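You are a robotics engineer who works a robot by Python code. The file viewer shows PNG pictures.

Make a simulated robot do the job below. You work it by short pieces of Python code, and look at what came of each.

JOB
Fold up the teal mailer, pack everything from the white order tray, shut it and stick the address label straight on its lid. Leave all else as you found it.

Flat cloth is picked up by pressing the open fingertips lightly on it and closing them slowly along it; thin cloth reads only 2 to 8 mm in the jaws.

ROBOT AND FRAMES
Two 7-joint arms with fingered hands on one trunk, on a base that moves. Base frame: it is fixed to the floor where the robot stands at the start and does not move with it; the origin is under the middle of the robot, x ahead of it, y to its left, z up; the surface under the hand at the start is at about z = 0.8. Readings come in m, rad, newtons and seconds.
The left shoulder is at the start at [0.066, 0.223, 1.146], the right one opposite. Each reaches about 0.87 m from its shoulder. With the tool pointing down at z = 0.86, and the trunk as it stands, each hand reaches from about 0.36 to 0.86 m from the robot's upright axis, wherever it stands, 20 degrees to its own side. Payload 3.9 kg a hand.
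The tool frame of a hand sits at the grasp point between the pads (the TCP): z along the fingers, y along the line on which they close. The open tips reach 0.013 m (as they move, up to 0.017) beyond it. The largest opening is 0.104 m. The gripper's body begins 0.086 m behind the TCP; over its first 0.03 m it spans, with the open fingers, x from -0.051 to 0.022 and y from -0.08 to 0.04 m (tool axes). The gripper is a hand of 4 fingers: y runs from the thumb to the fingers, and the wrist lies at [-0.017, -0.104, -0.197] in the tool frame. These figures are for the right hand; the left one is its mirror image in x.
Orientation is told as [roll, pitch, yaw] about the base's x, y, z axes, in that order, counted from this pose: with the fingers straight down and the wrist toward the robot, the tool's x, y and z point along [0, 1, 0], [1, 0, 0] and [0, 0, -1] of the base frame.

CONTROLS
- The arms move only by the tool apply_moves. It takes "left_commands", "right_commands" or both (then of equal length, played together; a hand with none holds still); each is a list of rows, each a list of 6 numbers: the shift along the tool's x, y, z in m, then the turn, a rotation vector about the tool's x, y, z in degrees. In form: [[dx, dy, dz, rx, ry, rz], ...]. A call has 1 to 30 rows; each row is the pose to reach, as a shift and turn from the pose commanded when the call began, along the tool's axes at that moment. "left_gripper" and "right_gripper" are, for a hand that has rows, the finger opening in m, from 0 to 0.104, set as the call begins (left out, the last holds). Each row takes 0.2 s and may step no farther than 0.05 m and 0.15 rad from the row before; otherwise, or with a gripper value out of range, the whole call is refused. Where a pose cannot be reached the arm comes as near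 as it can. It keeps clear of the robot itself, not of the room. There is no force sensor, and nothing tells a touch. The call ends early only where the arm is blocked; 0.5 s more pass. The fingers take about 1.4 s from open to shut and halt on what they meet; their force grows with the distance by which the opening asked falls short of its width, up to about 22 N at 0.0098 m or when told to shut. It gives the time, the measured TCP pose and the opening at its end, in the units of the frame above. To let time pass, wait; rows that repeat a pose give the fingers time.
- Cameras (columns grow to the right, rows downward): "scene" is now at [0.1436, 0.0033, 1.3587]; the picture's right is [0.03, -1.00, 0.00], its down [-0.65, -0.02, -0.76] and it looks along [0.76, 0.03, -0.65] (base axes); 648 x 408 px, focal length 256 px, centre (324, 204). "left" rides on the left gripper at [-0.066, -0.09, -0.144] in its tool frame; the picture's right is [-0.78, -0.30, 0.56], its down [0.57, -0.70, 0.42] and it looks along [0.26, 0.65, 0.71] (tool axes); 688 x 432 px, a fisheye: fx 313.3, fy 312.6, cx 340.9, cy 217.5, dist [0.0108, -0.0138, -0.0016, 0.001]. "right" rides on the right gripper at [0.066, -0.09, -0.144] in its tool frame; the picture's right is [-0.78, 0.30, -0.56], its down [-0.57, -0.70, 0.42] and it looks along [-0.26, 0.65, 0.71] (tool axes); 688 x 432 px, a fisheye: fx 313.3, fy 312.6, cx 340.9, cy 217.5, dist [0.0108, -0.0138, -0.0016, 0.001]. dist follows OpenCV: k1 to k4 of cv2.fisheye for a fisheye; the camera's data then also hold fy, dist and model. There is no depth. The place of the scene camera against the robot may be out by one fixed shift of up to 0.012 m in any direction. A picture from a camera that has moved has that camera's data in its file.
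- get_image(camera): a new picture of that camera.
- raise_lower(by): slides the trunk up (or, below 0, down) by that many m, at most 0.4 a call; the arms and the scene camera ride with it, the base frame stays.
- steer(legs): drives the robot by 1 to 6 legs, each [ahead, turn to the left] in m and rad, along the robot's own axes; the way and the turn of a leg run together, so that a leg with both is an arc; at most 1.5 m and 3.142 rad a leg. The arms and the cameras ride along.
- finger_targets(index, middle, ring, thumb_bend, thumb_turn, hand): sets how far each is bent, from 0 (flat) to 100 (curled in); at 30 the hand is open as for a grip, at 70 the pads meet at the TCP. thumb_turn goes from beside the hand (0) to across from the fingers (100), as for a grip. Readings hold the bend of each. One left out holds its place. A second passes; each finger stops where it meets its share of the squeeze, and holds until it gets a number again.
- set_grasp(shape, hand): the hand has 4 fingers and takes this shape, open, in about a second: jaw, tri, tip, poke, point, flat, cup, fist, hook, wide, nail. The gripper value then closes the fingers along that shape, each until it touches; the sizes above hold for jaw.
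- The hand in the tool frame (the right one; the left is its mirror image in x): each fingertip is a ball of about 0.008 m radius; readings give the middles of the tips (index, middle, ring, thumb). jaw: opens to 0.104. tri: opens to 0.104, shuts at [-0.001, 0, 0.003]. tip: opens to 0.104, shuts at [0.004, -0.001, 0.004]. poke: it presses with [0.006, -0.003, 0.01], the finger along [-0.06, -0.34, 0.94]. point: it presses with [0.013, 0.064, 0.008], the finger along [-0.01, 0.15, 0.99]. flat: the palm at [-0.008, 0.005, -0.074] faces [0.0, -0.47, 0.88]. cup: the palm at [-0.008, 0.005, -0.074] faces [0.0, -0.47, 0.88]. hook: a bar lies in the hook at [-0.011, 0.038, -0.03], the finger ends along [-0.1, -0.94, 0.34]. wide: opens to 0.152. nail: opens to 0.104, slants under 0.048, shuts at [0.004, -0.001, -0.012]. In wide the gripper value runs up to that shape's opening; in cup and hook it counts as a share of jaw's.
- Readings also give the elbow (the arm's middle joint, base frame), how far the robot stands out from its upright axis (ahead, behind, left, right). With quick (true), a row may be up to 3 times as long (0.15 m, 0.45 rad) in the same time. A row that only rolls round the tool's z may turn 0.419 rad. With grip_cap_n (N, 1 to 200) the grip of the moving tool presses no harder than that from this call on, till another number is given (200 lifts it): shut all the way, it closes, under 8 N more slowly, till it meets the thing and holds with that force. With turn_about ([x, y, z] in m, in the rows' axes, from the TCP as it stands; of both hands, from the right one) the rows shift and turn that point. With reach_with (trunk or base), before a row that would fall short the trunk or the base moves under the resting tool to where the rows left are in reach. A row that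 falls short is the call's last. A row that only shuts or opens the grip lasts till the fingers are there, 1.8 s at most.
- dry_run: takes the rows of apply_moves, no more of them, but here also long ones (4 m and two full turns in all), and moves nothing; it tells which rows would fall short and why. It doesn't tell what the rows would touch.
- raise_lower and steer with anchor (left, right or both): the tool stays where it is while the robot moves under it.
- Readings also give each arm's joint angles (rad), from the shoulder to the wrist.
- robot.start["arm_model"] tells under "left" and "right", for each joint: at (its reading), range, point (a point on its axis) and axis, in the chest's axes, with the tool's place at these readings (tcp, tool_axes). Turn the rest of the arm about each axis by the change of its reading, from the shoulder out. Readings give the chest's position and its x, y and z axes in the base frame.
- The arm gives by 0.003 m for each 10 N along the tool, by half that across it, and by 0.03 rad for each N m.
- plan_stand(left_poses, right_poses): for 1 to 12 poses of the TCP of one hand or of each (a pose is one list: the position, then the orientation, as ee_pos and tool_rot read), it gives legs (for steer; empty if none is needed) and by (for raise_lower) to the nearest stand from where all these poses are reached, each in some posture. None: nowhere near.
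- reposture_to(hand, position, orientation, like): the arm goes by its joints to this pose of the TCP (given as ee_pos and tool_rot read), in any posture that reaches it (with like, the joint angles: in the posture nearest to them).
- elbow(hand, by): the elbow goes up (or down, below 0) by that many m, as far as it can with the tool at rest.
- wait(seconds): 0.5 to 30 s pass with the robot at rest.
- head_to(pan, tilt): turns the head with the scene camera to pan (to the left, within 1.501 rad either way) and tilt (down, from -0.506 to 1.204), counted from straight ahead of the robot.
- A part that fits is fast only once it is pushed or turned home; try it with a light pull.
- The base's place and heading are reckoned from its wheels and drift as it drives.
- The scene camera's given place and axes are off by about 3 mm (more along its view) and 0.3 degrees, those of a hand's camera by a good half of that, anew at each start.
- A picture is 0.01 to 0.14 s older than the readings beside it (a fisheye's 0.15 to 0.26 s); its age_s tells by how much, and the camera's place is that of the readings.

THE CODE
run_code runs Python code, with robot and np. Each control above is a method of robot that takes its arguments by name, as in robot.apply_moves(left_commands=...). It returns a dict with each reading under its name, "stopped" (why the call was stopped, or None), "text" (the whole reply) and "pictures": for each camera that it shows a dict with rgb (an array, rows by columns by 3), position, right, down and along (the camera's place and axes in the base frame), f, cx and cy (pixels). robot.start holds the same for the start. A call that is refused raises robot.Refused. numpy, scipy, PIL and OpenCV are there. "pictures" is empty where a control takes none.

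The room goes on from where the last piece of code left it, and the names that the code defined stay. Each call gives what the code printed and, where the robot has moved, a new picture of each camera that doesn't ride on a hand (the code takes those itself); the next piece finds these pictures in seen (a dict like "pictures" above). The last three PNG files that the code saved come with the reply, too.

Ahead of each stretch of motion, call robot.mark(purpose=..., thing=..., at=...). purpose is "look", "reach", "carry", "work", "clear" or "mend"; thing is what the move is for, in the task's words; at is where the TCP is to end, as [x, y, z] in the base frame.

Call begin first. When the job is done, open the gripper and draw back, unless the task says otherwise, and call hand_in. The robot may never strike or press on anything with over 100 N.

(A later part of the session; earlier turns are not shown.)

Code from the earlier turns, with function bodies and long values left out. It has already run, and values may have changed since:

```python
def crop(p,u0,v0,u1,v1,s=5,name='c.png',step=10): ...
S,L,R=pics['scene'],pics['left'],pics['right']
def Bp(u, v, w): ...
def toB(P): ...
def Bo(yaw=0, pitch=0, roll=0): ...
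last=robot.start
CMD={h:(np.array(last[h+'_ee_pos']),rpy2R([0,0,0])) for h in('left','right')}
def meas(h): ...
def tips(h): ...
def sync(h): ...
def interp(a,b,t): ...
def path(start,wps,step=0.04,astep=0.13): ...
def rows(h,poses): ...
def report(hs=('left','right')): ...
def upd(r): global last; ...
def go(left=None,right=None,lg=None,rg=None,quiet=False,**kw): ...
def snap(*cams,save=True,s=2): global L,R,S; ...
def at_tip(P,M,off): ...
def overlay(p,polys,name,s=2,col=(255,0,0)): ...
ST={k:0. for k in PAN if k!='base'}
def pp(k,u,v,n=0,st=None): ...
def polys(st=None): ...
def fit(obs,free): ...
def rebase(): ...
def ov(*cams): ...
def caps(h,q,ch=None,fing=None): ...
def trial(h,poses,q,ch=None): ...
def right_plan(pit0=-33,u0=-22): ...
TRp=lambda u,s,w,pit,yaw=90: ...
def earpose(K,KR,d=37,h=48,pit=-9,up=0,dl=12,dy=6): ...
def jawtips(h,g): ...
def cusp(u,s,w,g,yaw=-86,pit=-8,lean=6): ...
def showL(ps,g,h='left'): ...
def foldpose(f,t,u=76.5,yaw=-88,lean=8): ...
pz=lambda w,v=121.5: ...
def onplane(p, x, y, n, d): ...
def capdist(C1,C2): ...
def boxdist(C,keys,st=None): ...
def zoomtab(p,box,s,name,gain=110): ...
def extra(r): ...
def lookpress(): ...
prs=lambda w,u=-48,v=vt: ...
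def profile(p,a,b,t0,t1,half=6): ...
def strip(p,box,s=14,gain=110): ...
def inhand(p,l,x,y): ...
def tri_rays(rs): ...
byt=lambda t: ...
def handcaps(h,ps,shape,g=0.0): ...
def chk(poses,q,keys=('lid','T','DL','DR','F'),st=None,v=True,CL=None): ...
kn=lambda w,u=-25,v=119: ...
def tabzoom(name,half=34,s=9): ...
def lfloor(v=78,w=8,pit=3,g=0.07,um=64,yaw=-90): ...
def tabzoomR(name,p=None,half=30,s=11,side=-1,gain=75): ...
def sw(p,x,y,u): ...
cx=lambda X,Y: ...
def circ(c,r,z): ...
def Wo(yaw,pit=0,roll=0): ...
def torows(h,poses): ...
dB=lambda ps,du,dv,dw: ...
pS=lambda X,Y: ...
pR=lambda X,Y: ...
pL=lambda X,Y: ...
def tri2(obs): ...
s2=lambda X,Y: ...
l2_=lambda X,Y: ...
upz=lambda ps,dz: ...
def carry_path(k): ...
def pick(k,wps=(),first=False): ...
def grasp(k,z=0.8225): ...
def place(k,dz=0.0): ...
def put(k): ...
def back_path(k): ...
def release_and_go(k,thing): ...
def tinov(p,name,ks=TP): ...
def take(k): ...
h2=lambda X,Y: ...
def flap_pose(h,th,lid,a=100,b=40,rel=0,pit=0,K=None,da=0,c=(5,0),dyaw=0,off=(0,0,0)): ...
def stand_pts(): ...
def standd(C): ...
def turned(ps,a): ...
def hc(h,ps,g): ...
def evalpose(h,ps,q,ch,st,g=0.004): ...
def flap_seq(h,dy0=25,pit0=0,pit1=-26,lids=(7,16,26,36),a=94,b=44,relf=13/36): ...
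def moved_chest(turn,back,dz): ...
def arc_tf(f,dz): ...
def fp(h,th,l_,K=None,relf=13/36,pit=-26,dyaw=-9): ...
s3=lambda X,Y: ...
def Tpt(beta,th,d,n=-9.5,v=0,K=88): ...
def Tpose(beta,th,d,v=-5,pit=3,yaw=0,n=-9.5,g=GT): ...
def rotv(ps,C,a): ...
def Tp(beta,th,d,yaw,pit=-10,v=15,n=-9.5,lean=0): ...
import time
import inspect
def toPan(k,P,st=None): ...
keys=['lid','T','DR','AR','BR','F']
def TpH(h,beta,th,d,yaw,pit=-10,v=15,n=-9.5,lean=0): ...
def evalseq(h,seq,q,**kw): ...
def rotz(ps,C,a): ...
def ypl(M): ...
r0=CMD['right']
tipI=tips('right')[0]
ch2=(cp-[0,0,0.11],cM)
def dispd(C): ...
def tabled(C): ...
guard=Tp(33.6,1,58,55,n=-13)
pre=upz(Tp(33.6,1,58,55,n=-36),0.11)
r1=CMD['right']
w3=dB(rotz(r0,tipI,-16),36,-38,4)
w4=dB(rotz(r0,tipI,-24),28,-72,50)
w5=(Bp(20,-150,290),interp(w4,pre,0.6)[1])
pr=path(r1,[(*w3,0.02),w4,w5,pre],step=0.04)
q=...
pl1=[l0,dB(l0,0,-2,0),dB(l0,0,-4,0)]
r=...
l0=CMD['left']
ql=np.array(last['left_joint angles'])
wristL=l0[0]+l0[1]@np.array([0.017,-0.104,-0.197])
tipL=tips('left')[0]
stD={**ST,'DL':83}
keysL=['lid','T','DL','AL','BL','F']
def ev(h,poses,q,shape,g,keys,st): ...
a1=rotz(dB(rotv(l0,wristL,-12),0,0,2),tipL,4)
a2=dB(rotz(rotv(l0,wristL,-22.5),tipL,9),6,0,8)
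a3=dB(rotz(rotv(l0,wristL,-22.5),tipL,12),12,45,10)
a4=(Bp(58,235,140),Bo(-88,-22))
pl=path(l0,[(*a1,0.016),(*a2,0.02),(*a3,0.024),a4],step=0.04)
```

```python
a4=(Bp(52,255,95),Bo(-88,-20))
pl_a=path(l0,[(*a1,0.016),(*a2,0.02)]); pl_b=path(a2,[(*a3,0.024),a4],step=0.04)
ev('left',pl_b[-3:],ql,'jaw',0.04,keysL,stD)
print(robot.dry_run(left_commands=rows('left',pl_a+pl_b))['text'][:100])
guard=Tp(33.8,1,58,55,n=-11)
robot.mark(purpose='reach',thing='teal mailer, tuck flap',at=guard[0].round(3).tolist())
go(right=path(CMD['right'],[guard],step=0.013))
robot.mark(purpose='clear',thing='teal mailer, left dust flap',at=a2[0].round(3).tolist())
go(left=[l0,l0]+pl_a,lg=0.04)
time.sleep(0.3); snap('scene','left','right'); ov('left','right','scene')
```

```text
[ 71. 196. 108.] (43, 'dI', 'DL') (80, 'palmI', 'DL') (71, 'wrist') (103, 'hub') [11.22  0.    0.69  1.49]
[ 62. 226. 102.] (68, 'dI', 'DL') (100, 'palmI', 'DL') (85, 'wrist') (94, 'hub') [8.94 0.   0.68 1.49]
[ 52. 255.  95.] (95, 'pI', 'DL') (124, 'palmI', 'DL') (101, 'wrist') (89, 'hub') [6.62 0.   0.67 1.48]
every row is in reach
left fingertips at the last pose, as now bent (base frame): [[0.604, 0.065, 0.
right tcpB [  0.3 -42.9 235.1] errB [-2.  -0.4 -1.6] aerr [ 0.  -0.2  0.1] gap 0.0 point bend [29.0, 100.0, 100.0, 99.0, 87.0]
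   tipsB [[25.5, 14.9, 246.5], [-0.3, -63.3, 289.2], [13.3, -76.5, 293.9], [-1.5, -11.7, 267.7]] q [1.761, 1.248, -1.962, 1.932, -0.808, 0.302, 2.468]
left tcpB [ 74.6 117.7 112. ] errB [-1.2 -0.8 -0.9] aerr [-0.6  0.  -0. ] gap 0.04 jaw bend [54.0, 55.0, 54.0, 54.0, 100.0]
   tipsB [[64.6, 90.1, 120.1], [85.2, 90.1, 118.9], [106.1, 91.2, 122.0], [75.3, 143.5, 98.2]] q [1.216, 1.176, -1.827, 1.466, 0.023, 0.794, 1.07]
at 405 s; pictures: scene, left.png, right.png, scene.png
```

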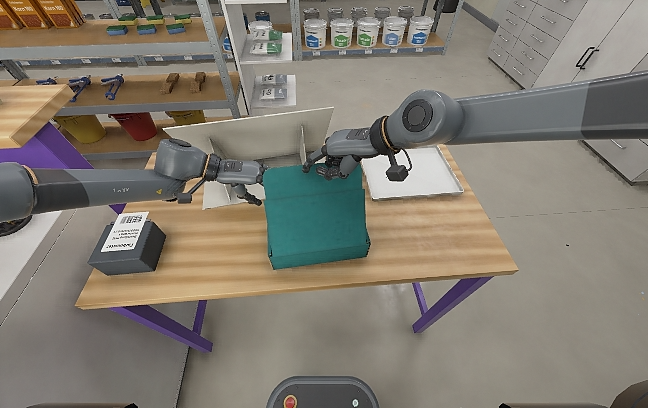

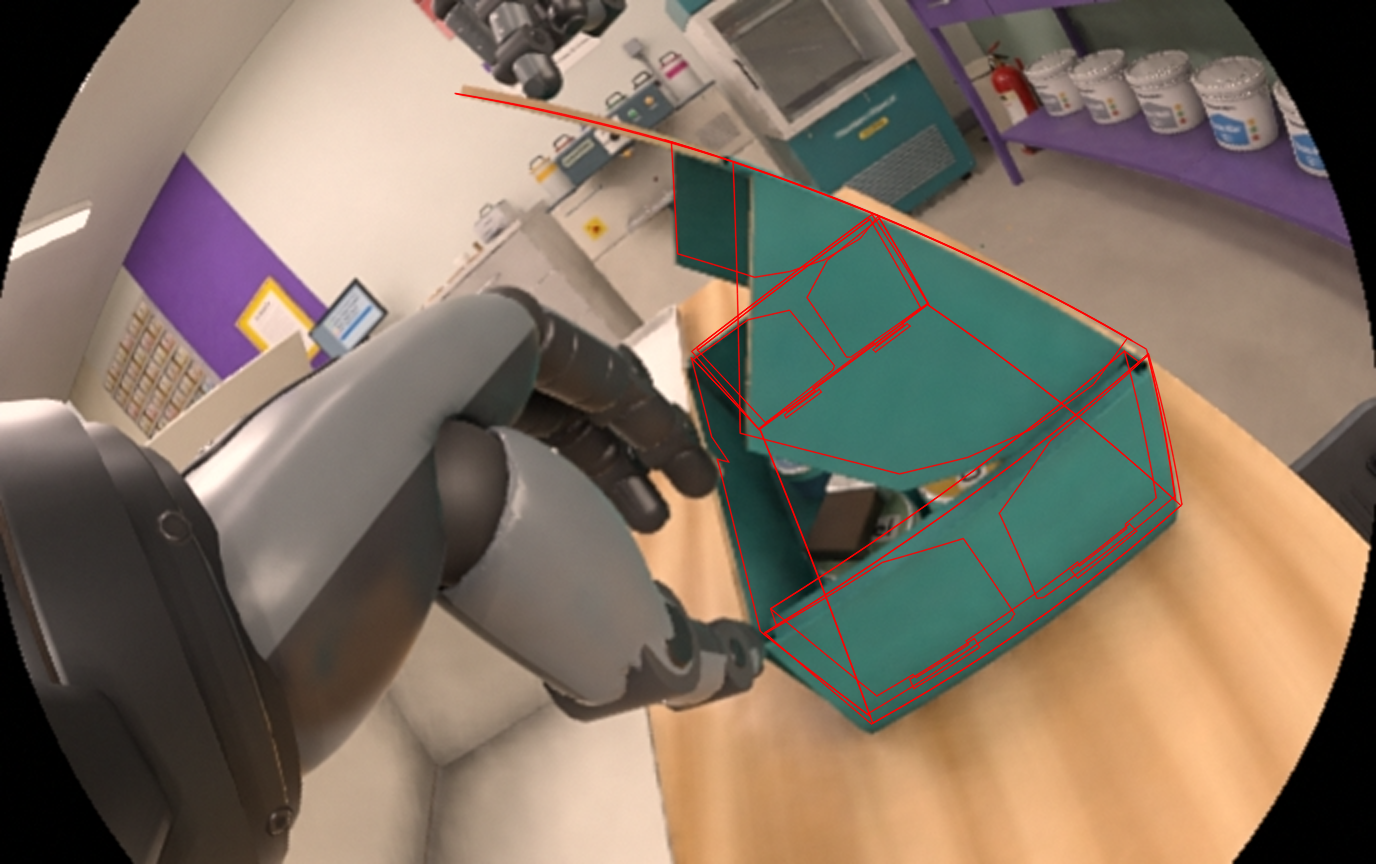

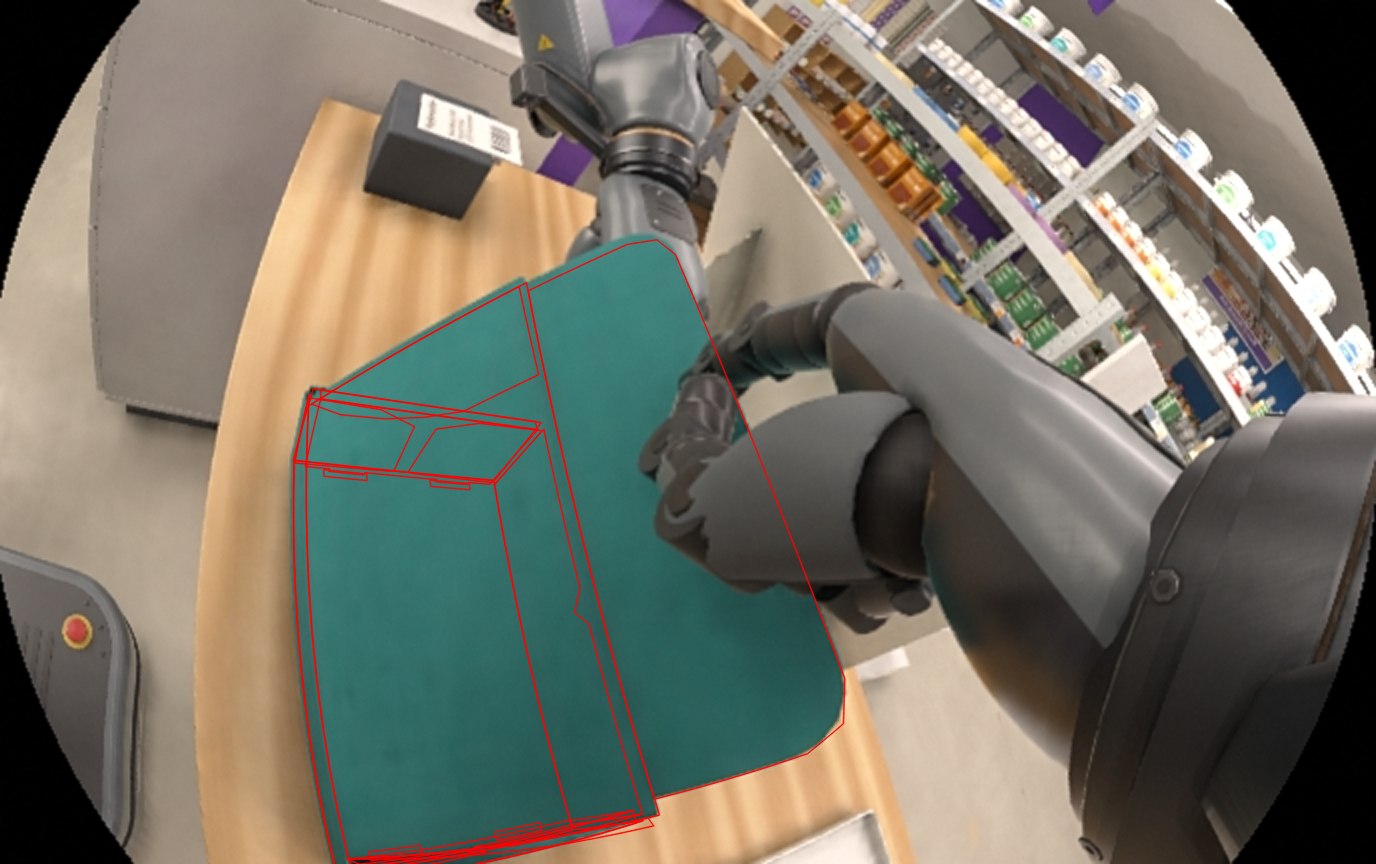

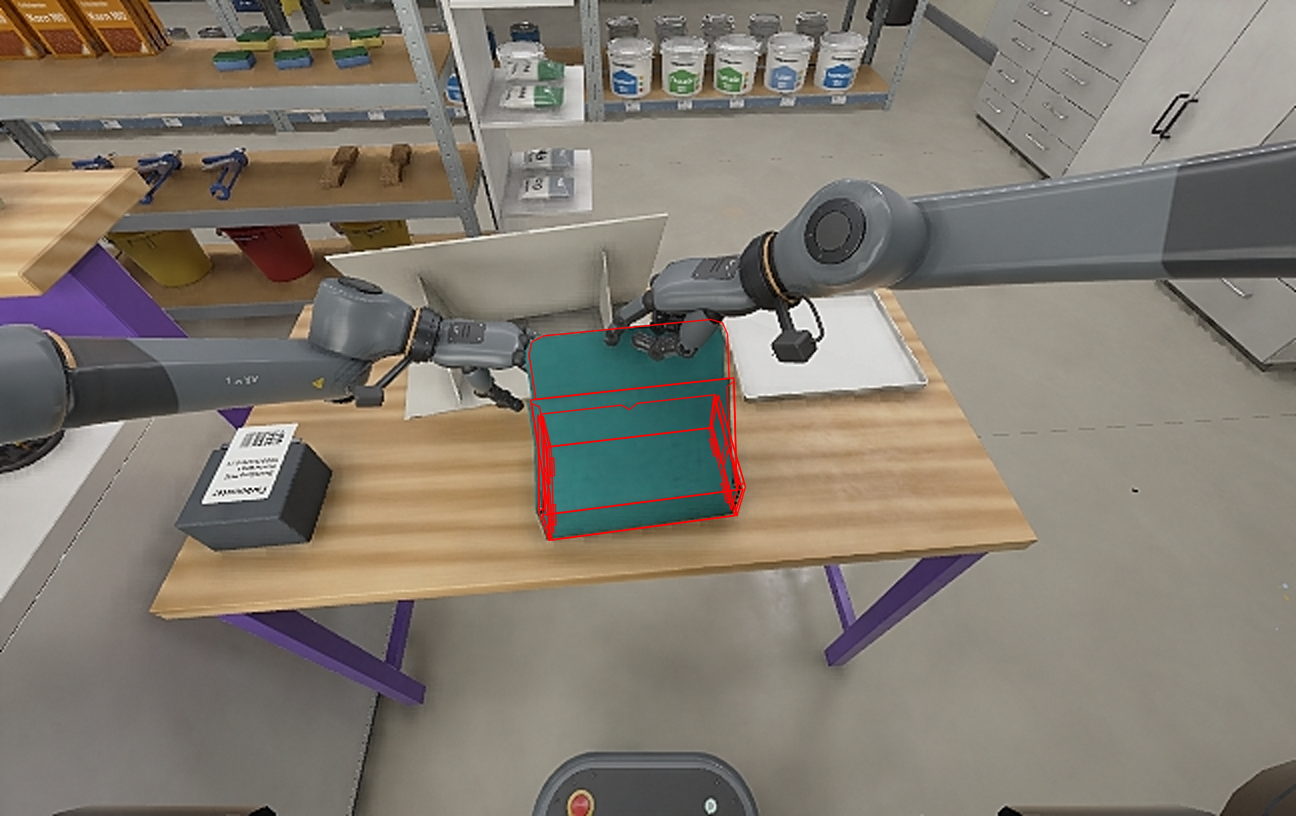

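```python
L1=L; R1=R
robot.mark(purpose='reach',thing='teal mailer, left wall (prop for the lid)',at=a4[0].round(3).tolist())
r=go(left=pl_b)
if not r.get('stopped'):
    upd(robot.set_grasp(shape='flat',hand='left')); report(['left']); print(last['left_fingertips'])
time.sleep(0.3); snap('scene','left','right'); ov('left','right','scene')
```

```text
left tcpB [ 50.2 255.   92.7] errB [-1.8  0.  -2.3] aerr [-0.7 -0.4 -0.1] gap 0.04 jaw bend [54.0, 55.0, 54.0, 54.0, 100.0]
   tipsB [[41.9, 226.6, 99.8], [62.5, 227.9, 98.8], [83.2, 230.2, 102.1], [49.4, 281.3, 79.7]] q [1.117, 1.415, -1.871, 1.482, 0.03, 0.932, 0.925]
left tcpB [ 50.2 254.7  92.8] errB [-1.8 -0.3 -2.2] aerr [-0.6 -0.2 -0.1] gap 0.0958 flat bend [2.0, 3.0, 4.0, 72.0, 4.0]
   tipsB [[37.0, 174.5, 146.1], [64.4, 165.1, 142.7], [91.0, 175.3, 143.4], [5.4, 219.4, 154.0]] q [1.119, 1.415, -1.871, 1.482, 0.028, 0.932, 0.927]
[[-0.0158, 0.0934, -0.0218], [0.0113, 0.1018, -0.015], [0.0382, 0.0934, -0.0189], [-0.0459, 0.0532, -0.0454]]
at 407 s; pictures: scene, left.png, right.png, scene.png
```

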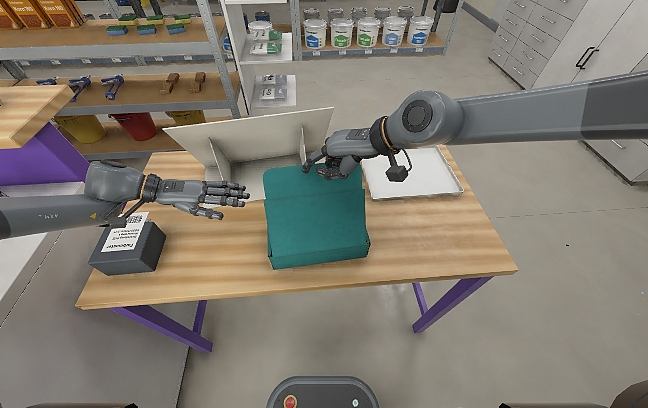

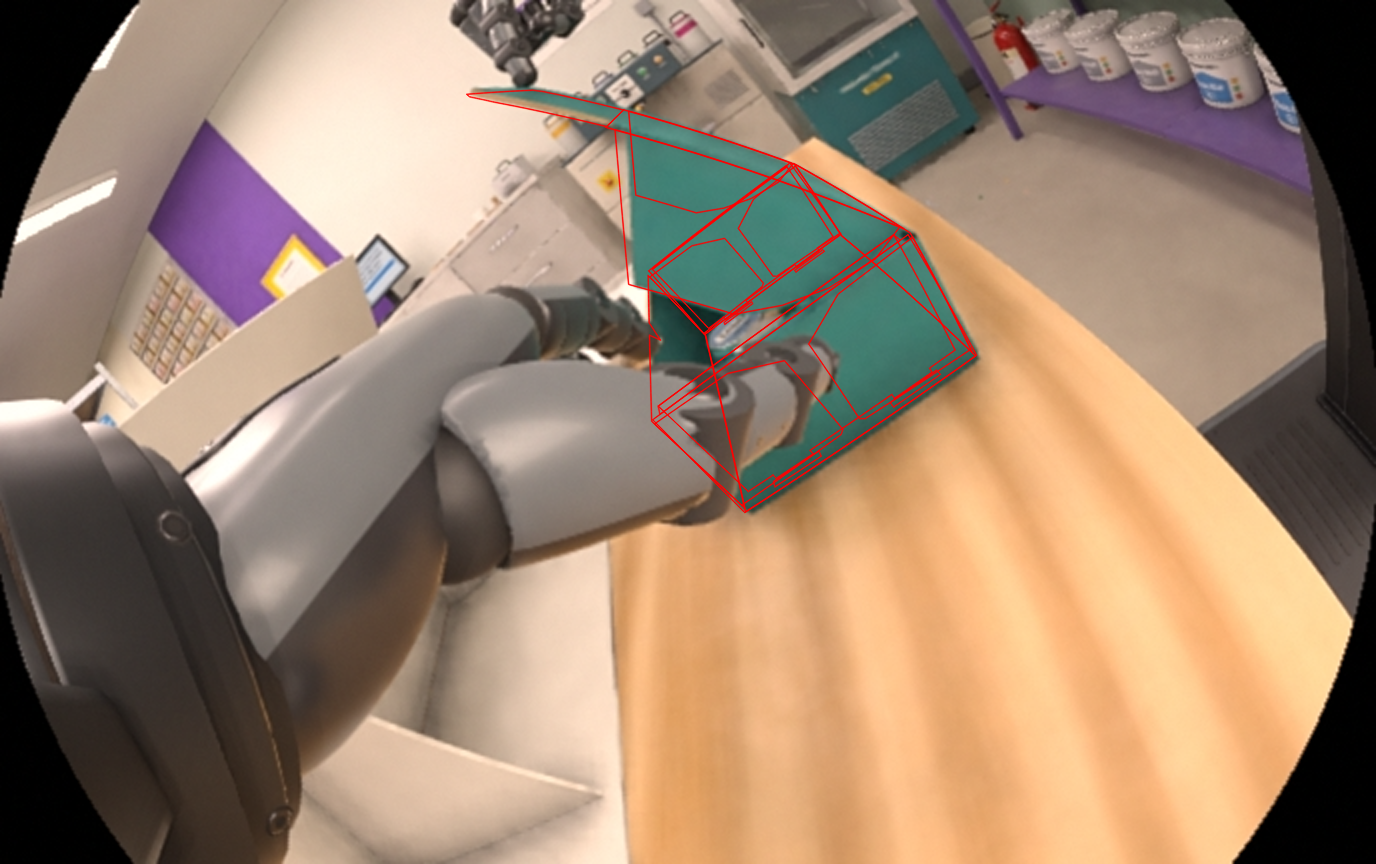

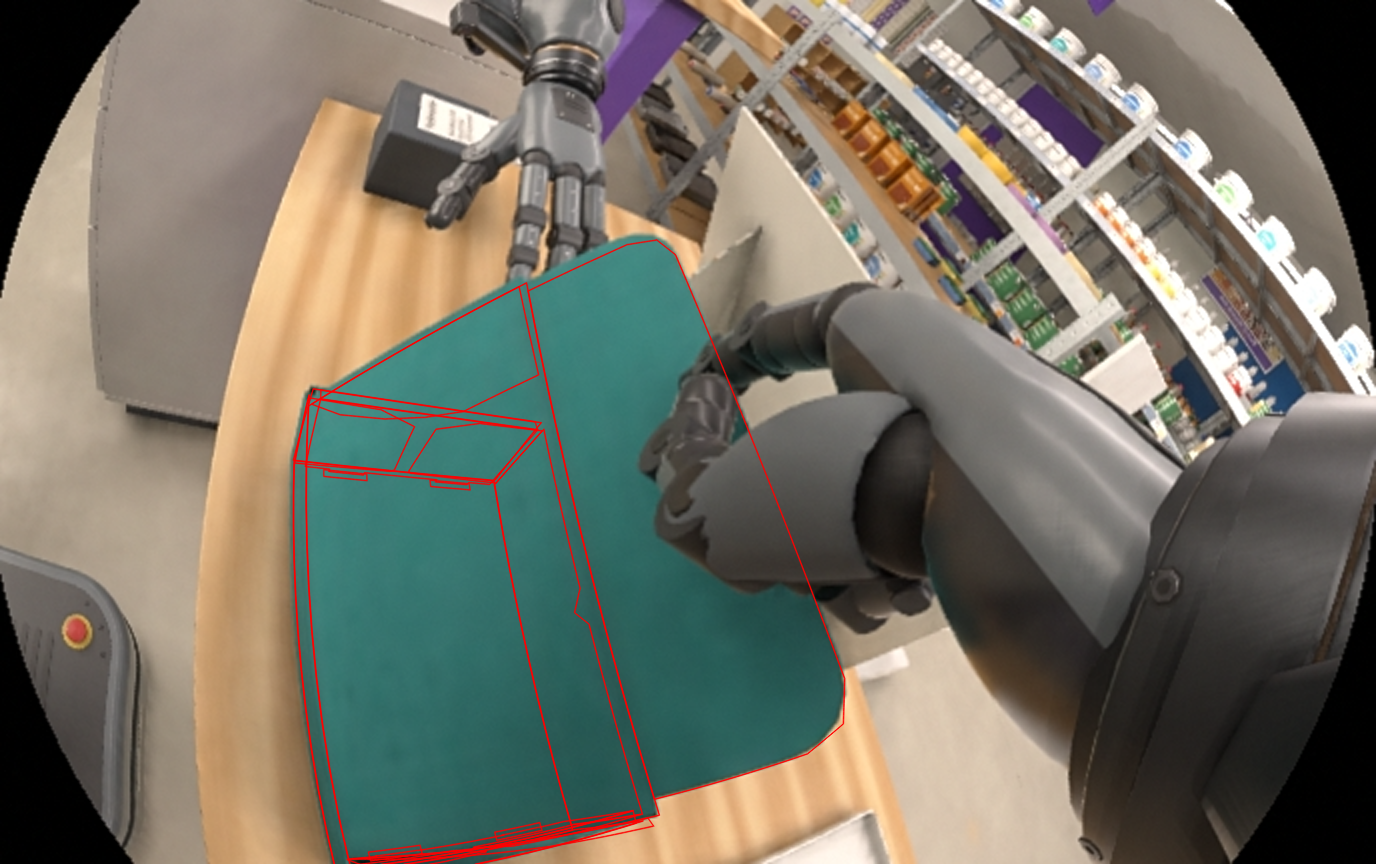

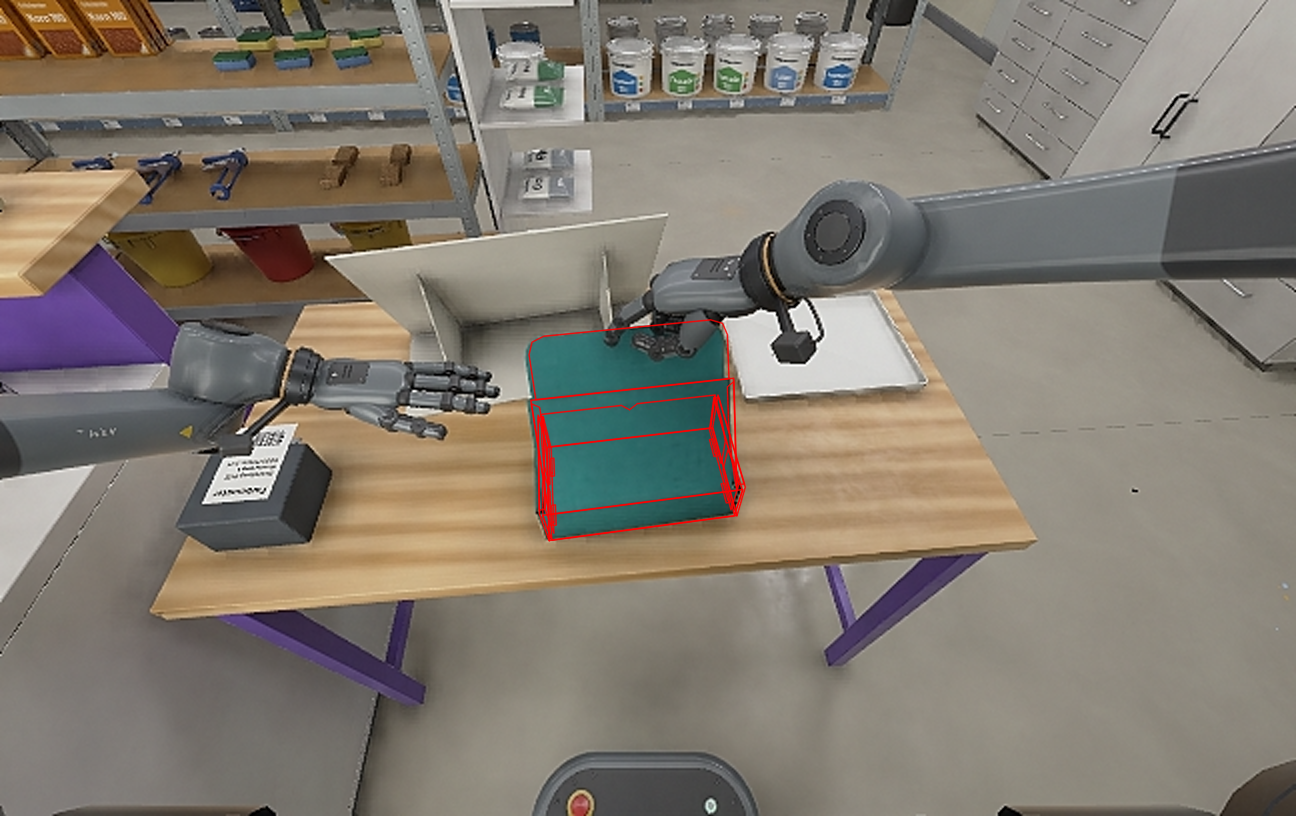

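```python
obs=[(L1,(873,733),'base',(73.4,124.5)),(L1,(1177,520),'base',(-73.4,124.5)),(L1,(1149,362),'K',(-148.5,121)),(L1,(725,160),'lid',(-290,113.5)),(L1,(747,449),'DL',(-261,179)),
(L1,(676,264),'DR',(-261,-179)),(L,(748,513),'base',(73.4,124.5)),(L,(978,357),'base',(-73.4,124.5)),(L,(634,287),'DL',(-261,179)),
(R,(525,277),'lid',(-290,113.5)),(R,(657,812),'lid',(-290,-113.5)),(R,(310,388),'K',(-148.5,121)),(R,(291,462),'base',(-73.4,124.5))]
fit(obs,['du','dv','da','K','lid','DR','DL'])
rebase()
for a,b in [((457,400),(531,215)),((412,398),(535,165)),((486,408),(520,275))]:
    P=tri2([(S,(a[0]/2,a[1]/2)),(R,(b[0]/2,b[1]/2))]); P=P[0] if isinstance(P,tuple) else P
    p,M=meas('left'); print(toB(P).round(),((P-p)@M).round(3))
overlay(L1,polys(),'l1.png')
crop(L1,340,200,620,400,4,'c.png')
```

```text
{'du': 1.5, 'dv': 2.7, 'da': 0.3, 'K': 86.9, 'lid': 36.8, 'DR': 95.4, 'DL': 85.3} res [1.5 5.  5.6 3.1 0.5 1.4 1.8 1.1 2.4 1.  3.  1.5 2.5]
{'c': array([ 0.62295962, -0.18086978]), 'a': 14.73539810574383, 'z': 0.8035}
[ 27. 195. 176.] [-0.025  0.081 -0.058]
[ 32. 243. 183.] [-0.018  0.039 -0.081]
[ 29. 169. 151.] [-0.023  0.098 -0.026]
at 407 s; pictures: l1.png, c.png
```

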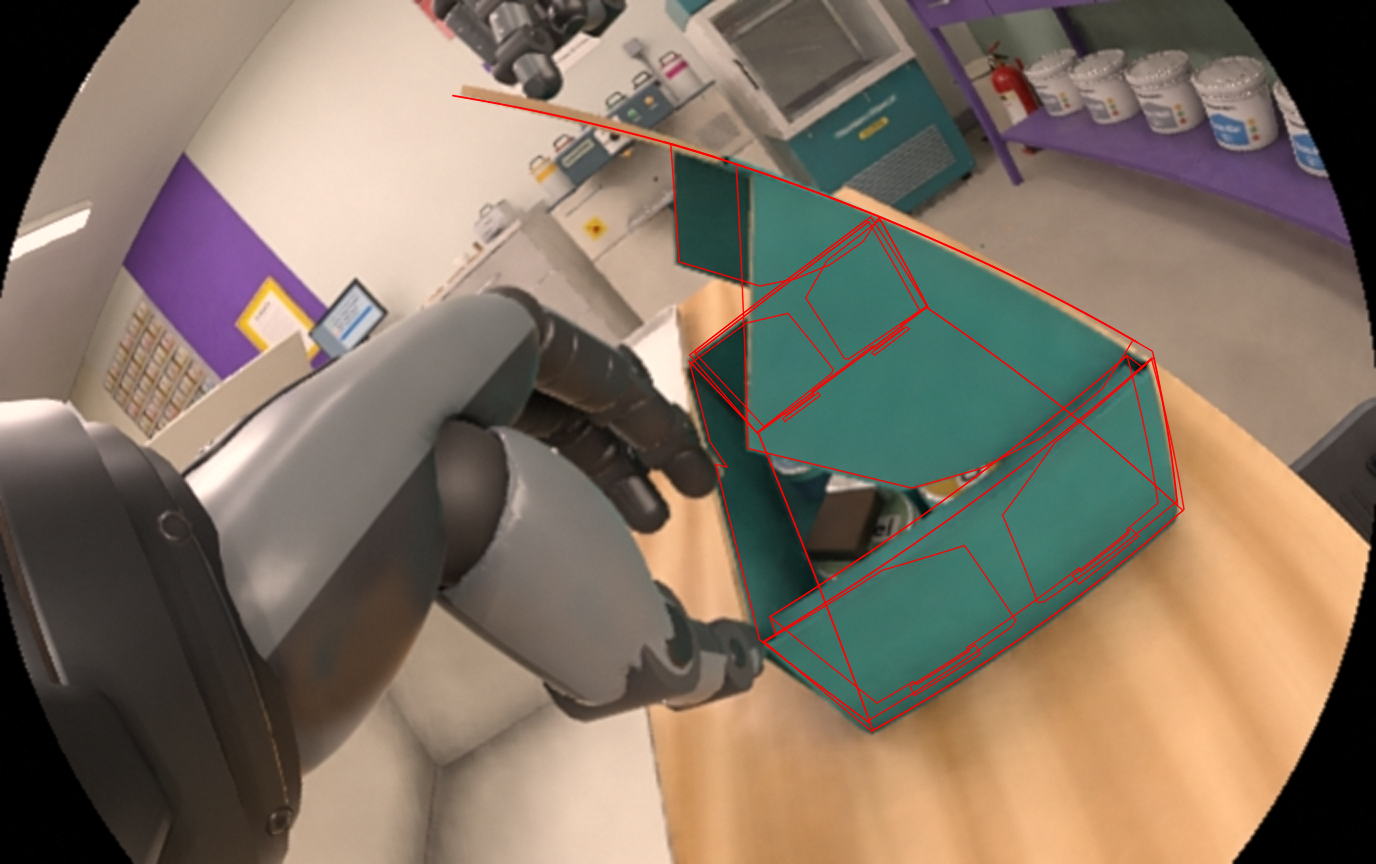

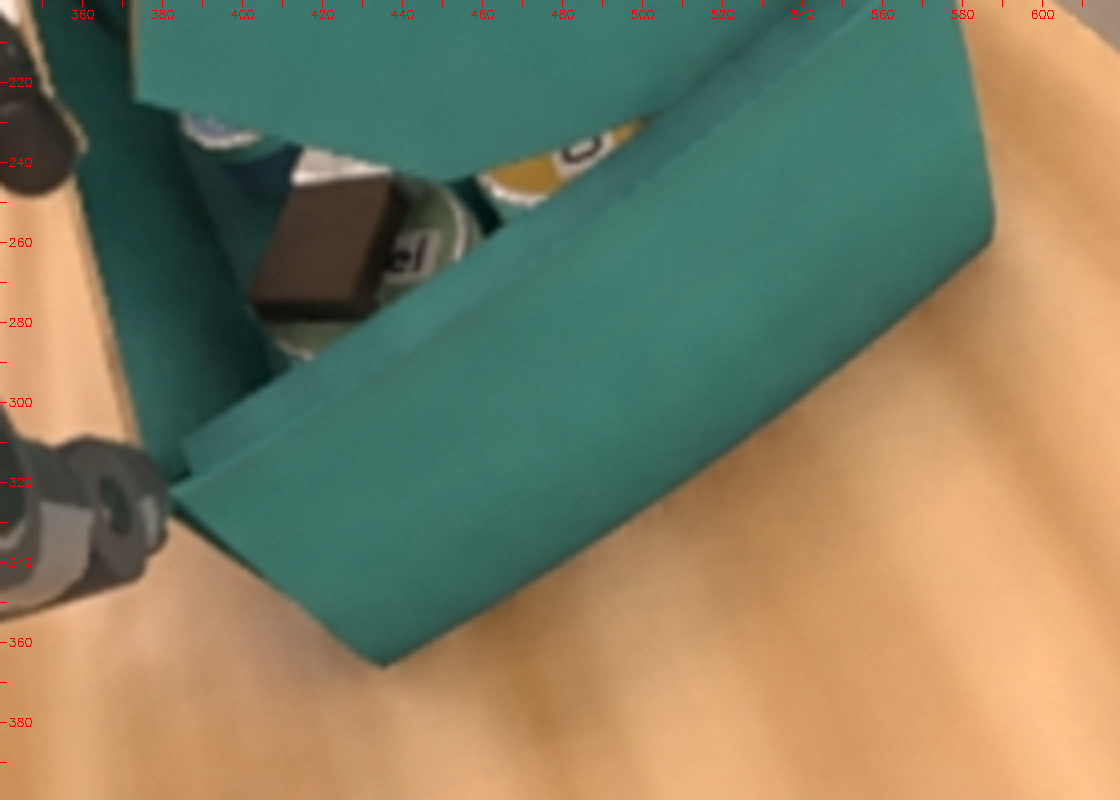

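```python
offFL=np.array([-0.0158,0.0934,-0.0218])
def flatcaps(ps,h='left'):
    sg=1 if h=='left' else -1
    T=lambda x,y,z: toB(ps[0]+ps[1]@np.array([x*sg,y,z])); C={}
    for n,k,t in (('I',(-0.013,0.028,-0.078),(-0.0158,0.0934,-0.0218)),('M',(0.010,0.03,-0.076),(0.0113,0.1018,-0.015)),('R',(0.032,0.028,-0.076),(0.0382,0.0934,-0.0189))):
        k=np.array(k);t=np.array(t); m=(k+t)/2+np.array([0,0.004,-0.005])
        C['p'+n]=(T(*k),T(*m),10); C['d'+n]=(T(*m),T(*t),8.5)
    C['t1']=(T(-0.005,-0.045,-0.1),T(-0.04,0.0,-0.07),16); C['t2']=(T(-0.04,0.0,-0.07),T(-0.0459,0.0532,-0.0454),10)
    return C
Mp=Bo(-88,-29)
prop=at_tip(Bp(38.5,108,88.5),Mp,offFL); prop0=at_tip(Bp(41,140,92),Mp,offFL)
pl=path(CMD['left'],[prop0,(*prop,0.017)],step=0.035)
q=np.array(last['left_joint angles'])
for ps in pl:
    o,q=trial('left',[ps],q); C=flatcaps(ps); C2=caps('left',q); A={**C,**C2}
    print(toB(ps[0]).round(),boxdist(C,['DL']),boxdist(C,['BL','F']),standd(A),dispd(A),tabled(A),o.round(2)[0])
for b in (40,42,44): print(b,boxdist(flatcaps(prop),['DL'],{**ST,'lid':b+90-ST['K']}))
print(robot.dry_run(left_commands=rows('left',pl))['text'][:100])
def Tpt(beta,th,d,n=-9.5,v=0,K=87):
    return pp('T',-290-d,v,n,{**ST,'K':K,'lid':beta+90-K,'T':th})
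print(toPan('T',toB(tips('right'))[0]))
S1=[(38,3,57,56),(42,8,56,58),(42,20,55,62),(42,40,53,70),(42,60,51,77),(43,80,48,84)]
q=evalseq('right',S1+[(48,103,45,92),(56,104,45,94),(62,104,45,95),(67,101,45,96)],np.array(last['right_joint angles']))
```

```text
[ 53. 239.  73.] (33, 'dI', 'DL') (48, 'dM', 'BL') (109, 'wrist') (58, 'hub') (120, 'dM') [5.81 0.   0.71 1.43]
[ 53. 225.  50.] (26, 'dI', 'DL') (27, 'dM', 'BL') (106, 'palmR') (28, 'hub') (99, 't1') [4.97 0.   0.74 1.37]
[ 54. 212.  28.] (23, 'dI', 'DL') (6, 'dM', 'BL') (98, 'palmR') (2, 'hub') (75, 'hub') [3.88 0.   0.76 1.29]
[ 53. 196.  26.] (16, 'dI', 'DL') (3, 'dM', 'BL') (100, 'palmR') (11, 'hub') (73, 't1') [5.54 0.   0.76 1.32]
[ 52. 180.  24.] (13, 'dI', 'DL') (6, 'dI', 'BL') (102, 'palmR') (22, 'hub') (71, 't1') [7.1  0.   0.77 1.34]
40 (4, 'dI', 'DL')
42 (1, 'dI', 'DL')
44 (-2, 'dI', 'DL')
every row is in reach
left fingertips at the last pose, as now bent (base frame): [[0.631, -0.066, 0
[-346.83251105   12.29951301  -11.48013305]
(38, 3, 57, 56) [91.29  0.    0.61  1.85] (156, 'dI', 'F') (19, 'pR', 'T') (49, 'palmR', 'T') (164, 'palmR')
(42, 8, 56, 58) [87.76  0.    0.71  1.76] (141, 'dI', 'F') (21, 'pR', 'T') (50, 'palmR', 'T') (145, 'palmR')
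(42, 20, 55, 62) [82.36  0.    0.8   1.68] (131, 'dI', 'F') (23, 'pR', 'T') (53, 'palmR', 'T') (132, 'palmR')
(42, 40, 53, 70) [62.88  0.    0.89  1.52] (114, 'dI', 'F') (24, 't2', 'T') (58, 'palmR', 'T') (114, 'palmR')
(42, 60, 51, 77) [45.92  0.    0.93  1.38] (95, 'dI', 'F') (18, 't2', 'T') (60, 'palmI', 'T') (107, 'palmR')
(43, 80, 48, 84) [34.56  0.    0.94  1.26] (77, 'dI', 'F') (13, 't2', 'T') (50, 'palmI', 'T') (108, 'palmR')
(48, 103, 45, 92) [21.58  0.    0.94  1.09] (54, 'dI', 'F') (7, 't2', 'T') (33, 'palmI', 'T') (104, 'wrist')
(56, 104, 45, 94) [15.87  0.    0.93  0.97] (33, 'dI', 'F') (5, 't2', 'T') (27, 'palmI', 'T') (95, 'wrist')
(62, 104, 45, 95) [12.42  0.    0.85  0.88] (18, 'dI', 'F') (4, 't2', 'T') (23, 'palmI', 'T') (92, 'wrist')
(67, 101, 45, 96) [8.84 0.   0.76 0.79] (6, 'dI', 'F') (4, 't2', 'T') (22, 'palmI', 'T') (90, 'wrist')
at 407 s; pictures: scene
```

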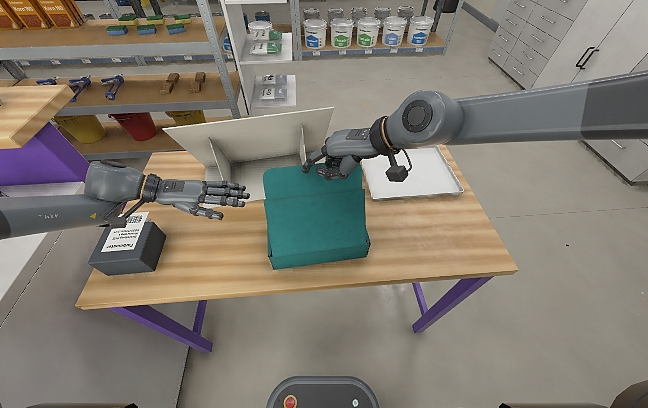

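```python
prop=at_tip(Bp(38.5,108,89.5),Bo(-89,-23),offFL); prop0=at_tip(Bp(42,136,100),Bo(-89,-19),offFL)
pl=path(CMD['left'],[prop0,(*prop,0.017)],step=0.035)
q=np.array(last['left_joint angles'])
for ps in pl:
    o,q=trial('left',[ps],q); C=flatcaps(ps); C2=caps('left',q); A={**C,**C2}
    print(toB(ps[0]).round(),boxdist(C,['DL']),boxdist(C,['BL','F']),standd(A),dispd(A),tabled(A),o.round(2)[0])
for b in (40,42,44): print(b,boxdist(flatcaps(prop),['DL'],{**ST,'lid':b+90-ST['K']}))
```

```text
[ 54. 235.  72.] (27, 'dI', 'DL') (39, 'dM', 'BL') (102, 'wrist') (68, 'hub') (114, 'dM') [8.47 0.   0.69 1.44]
[ 56. 217.  49.] (19, 'dI', 'DL') (11, 'dM', 'BL') (103, 'wrist') (52, 'hub') (90, 'dM') [10.14  0.    0.69  1.4 ]
[ 55. 207.  44.] (14, 'dI', 'DL') (7, 'dM', 'BL') (105, 'palmR') (46, 'hub') (87, 'dM') [10.27  0.    0.71  1.4 ]
[ 54. 196.  38.] (13, 'dI', 'DL') (7, 'dM', 'BL') (105, 'palmR') (42, 'hub') (83, 'dM') [10.33  0.    0.72  1.39]
[ 53. 186.  33.] (11, 'dI', 'DL') (7, 'dI', 'BL') (105, 'palmR') (40, 'hub') (80, 'dM') [10.33  0.    0.74  1.39]
40 (2, 'dI', 'DL')
42 (-1, 'dI', 'DL')
44 (-3, 'dI', 'DL')
at 407 s; pictures: none, as the robot has not moved
```

```python
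pl=path(CMD['left'],[prop0,(*prop,0.018)],step=0.035)
robot.mark(purpose='reach',thing='teal mailer, prop under the left dust flap',at=prop[0].round(3).tolist())
r=go(left=pl)
time.sleep(0.3); snap('left'); L2=L; overlay(L,polys(),'l0.png')
S1=[(37.5,3,57,56),(40,9,56,58),(41,20,55,62),(41,40,53,69)]
pr=path(CMD['right'],[Tp(*s) for s in S1],step=0.014,astep=0.07)
robot.mark(purpose='work',thing='teal mailer, tuck flap',at=pr[-1][0].round(3).tolist())
print(len(pr)); go(right=pr); report(['left'])
time.sleep(0.3); snap('scene','left','right')
ST.update(lid=41+90-ST['K'],T=40); ov('left','right')
```

```text
left tcpB [ 50.1 185.1  31. ] errB [-2.9 -0.6 -1.9] aerr [-0.4 -0.1  0. ] gap 0.0001 flat bend [0.0, 0.0, 0.0, 33.0, 0.0]
   tipsB [[34.4, 106.3, 91.8], [63.2, 95.2, 90.2], [91.1, 106.1, 90.9], [8.7, 151.7, 97.7]] q [1.002, 1.199, -1.81, 1.391, 0.112, 0.838, 0.834]
8
right tcpB [ 55.5 -45.3 189. ] errB [-1.1  1.4 -0.6] aerr [0.6 0.  0.1] gap 0.0002 point bend [28.0, 100.0, 100.0, 99.0, 87.0]
   tipsB [[65.6, 18.0, 201.5], [59.9, -65.8, 242.9], [76.3, -75.3, 247.4], [46.2, -15.8, 222.0]] q [1.422, 1.042, -1.688, 1.564, -0.606, 0.569, 1.953]
left tcpB [ 50.3 184.4  31.8] errB [-2.6 -1.3 -1.1] aerr [-0.6 -0.2  0.2] gap 0.0961 flat bend [2.0, 0.0, 0.0, 33.0, 0.0]
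   tipsB [[36.0, 107.4, 90.8], [63.5, 94.7, 91.3], [91.4, 105.7, 92.0], [8.9, 151.1, 98.6]] q [0.998, 1.199, -1.808, 1.391, 0.113, 0.836, 0.833]
at 410 s; pictures: scene, scene.png, left.png, right.png
```

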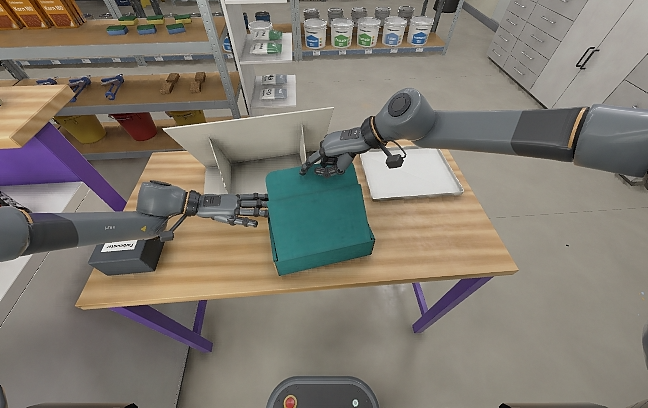

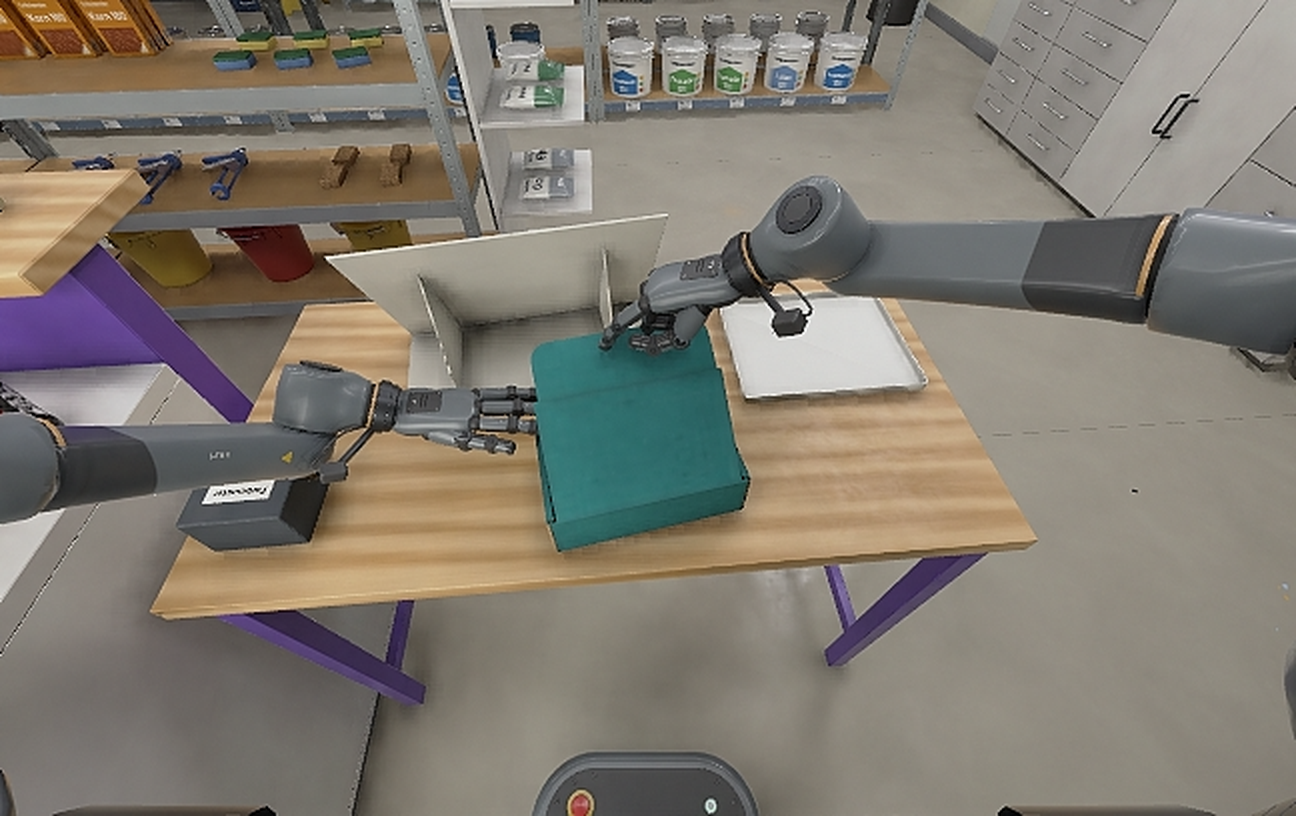

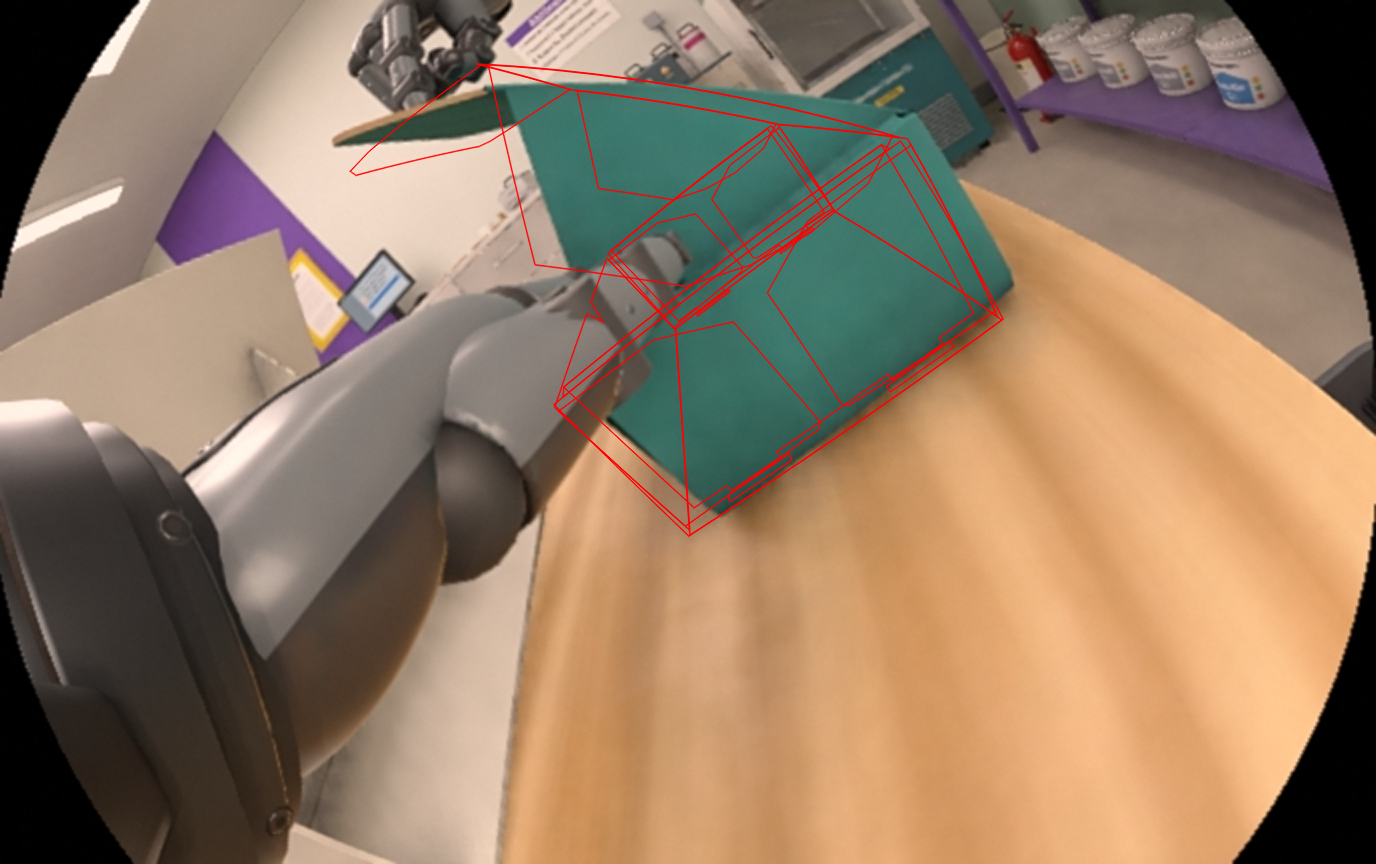

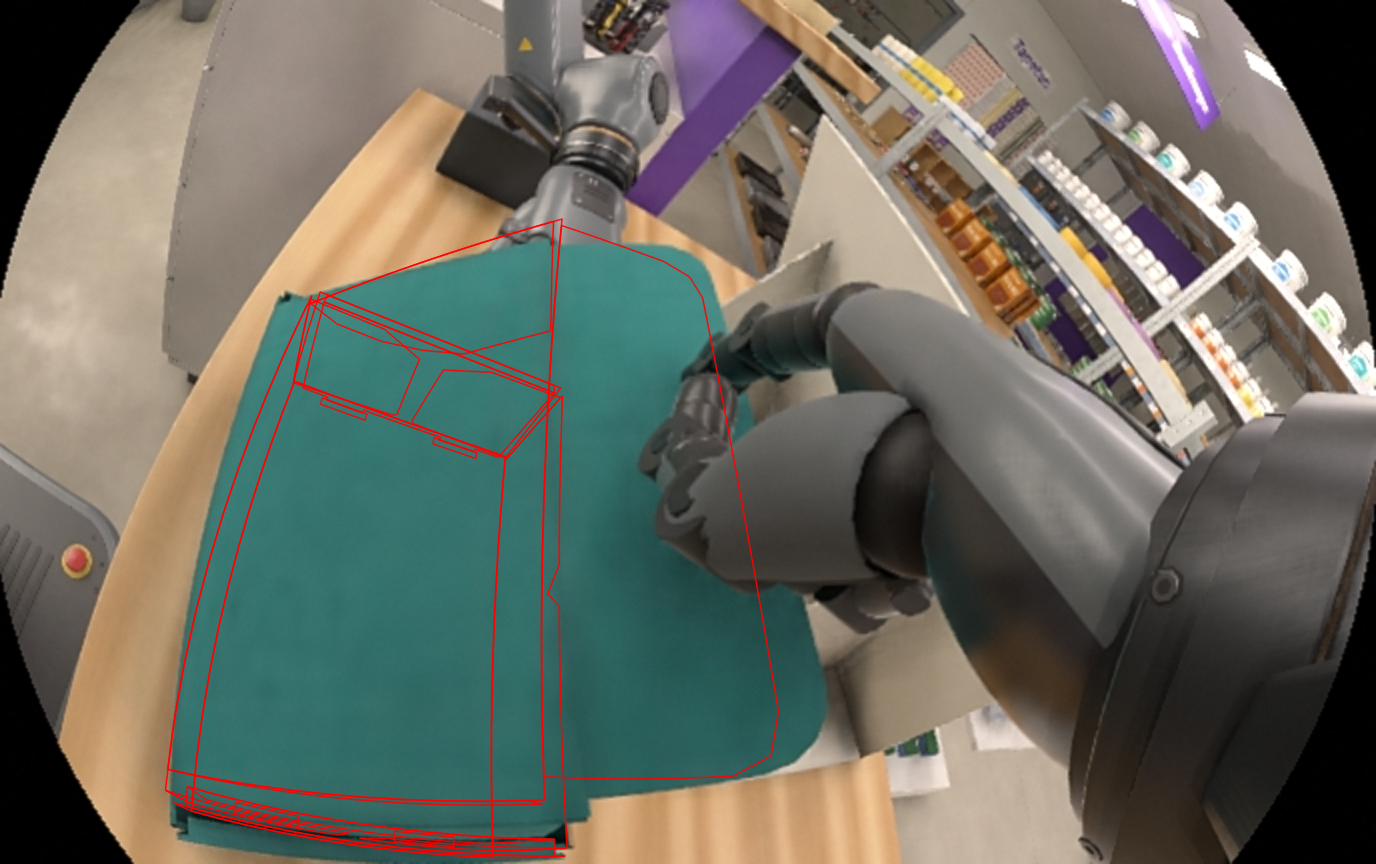

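```python
obs=[(L,(720,515),'base',(73.4,124.5)),(L,(1013,285),'base',(-73.4,124.5)),(L,(912,115),'K',(-148.5,121)),(L,(489,89),'lid',(-290,113.5)),(L,(335,141),'T',(-358,90)),
(R,(283,297),'K',(-148.5,121)),(R,(551,238),'lid',(-290,113.5)),(R,(590,820),'lid',(-290,-113.5)),(R,(176,832),'K',(-148.5,-121)),
(S,(560,550),'base',(-73.4,124.5)),(S,(743,508),'base',(-73.4,-124.5)),(S,(748,480),'K',(-148.5,-121)),(S,(722,368),'lid',(-290,-113.5))]
fit(obs,['du','dv','da','K','lid','T','dw','pit','rol'])
print('beta',ST['K']-90+ST['lid'],'tip in T',toPan('T',toB(tips('right'))[0]).round(1),'L idx in DL',toPan('DL',toB(tips('left'))[0]).round(1))
ov('left','right','scene')
```

```text
{'du': -6.1, 'dv': -7.1, 'da': 3.8, 'K': 87.9, 'lid': 48.4, 'T': 11.5, 'dw': 1.2, 'pit': 1.6, 'rol': -0.3} res [0.2 0.7 0.7 2.1 2.9 2.  1.6 2.  3.2 1.6 0.9 1.1 1.7]
beta 46.352858960065554 tip in T [-340.8   19.    -3.1] L idx in DL [-249.1  186.1    8.5]
at 410 s; pictures: left.png, right.png, scene.png
```

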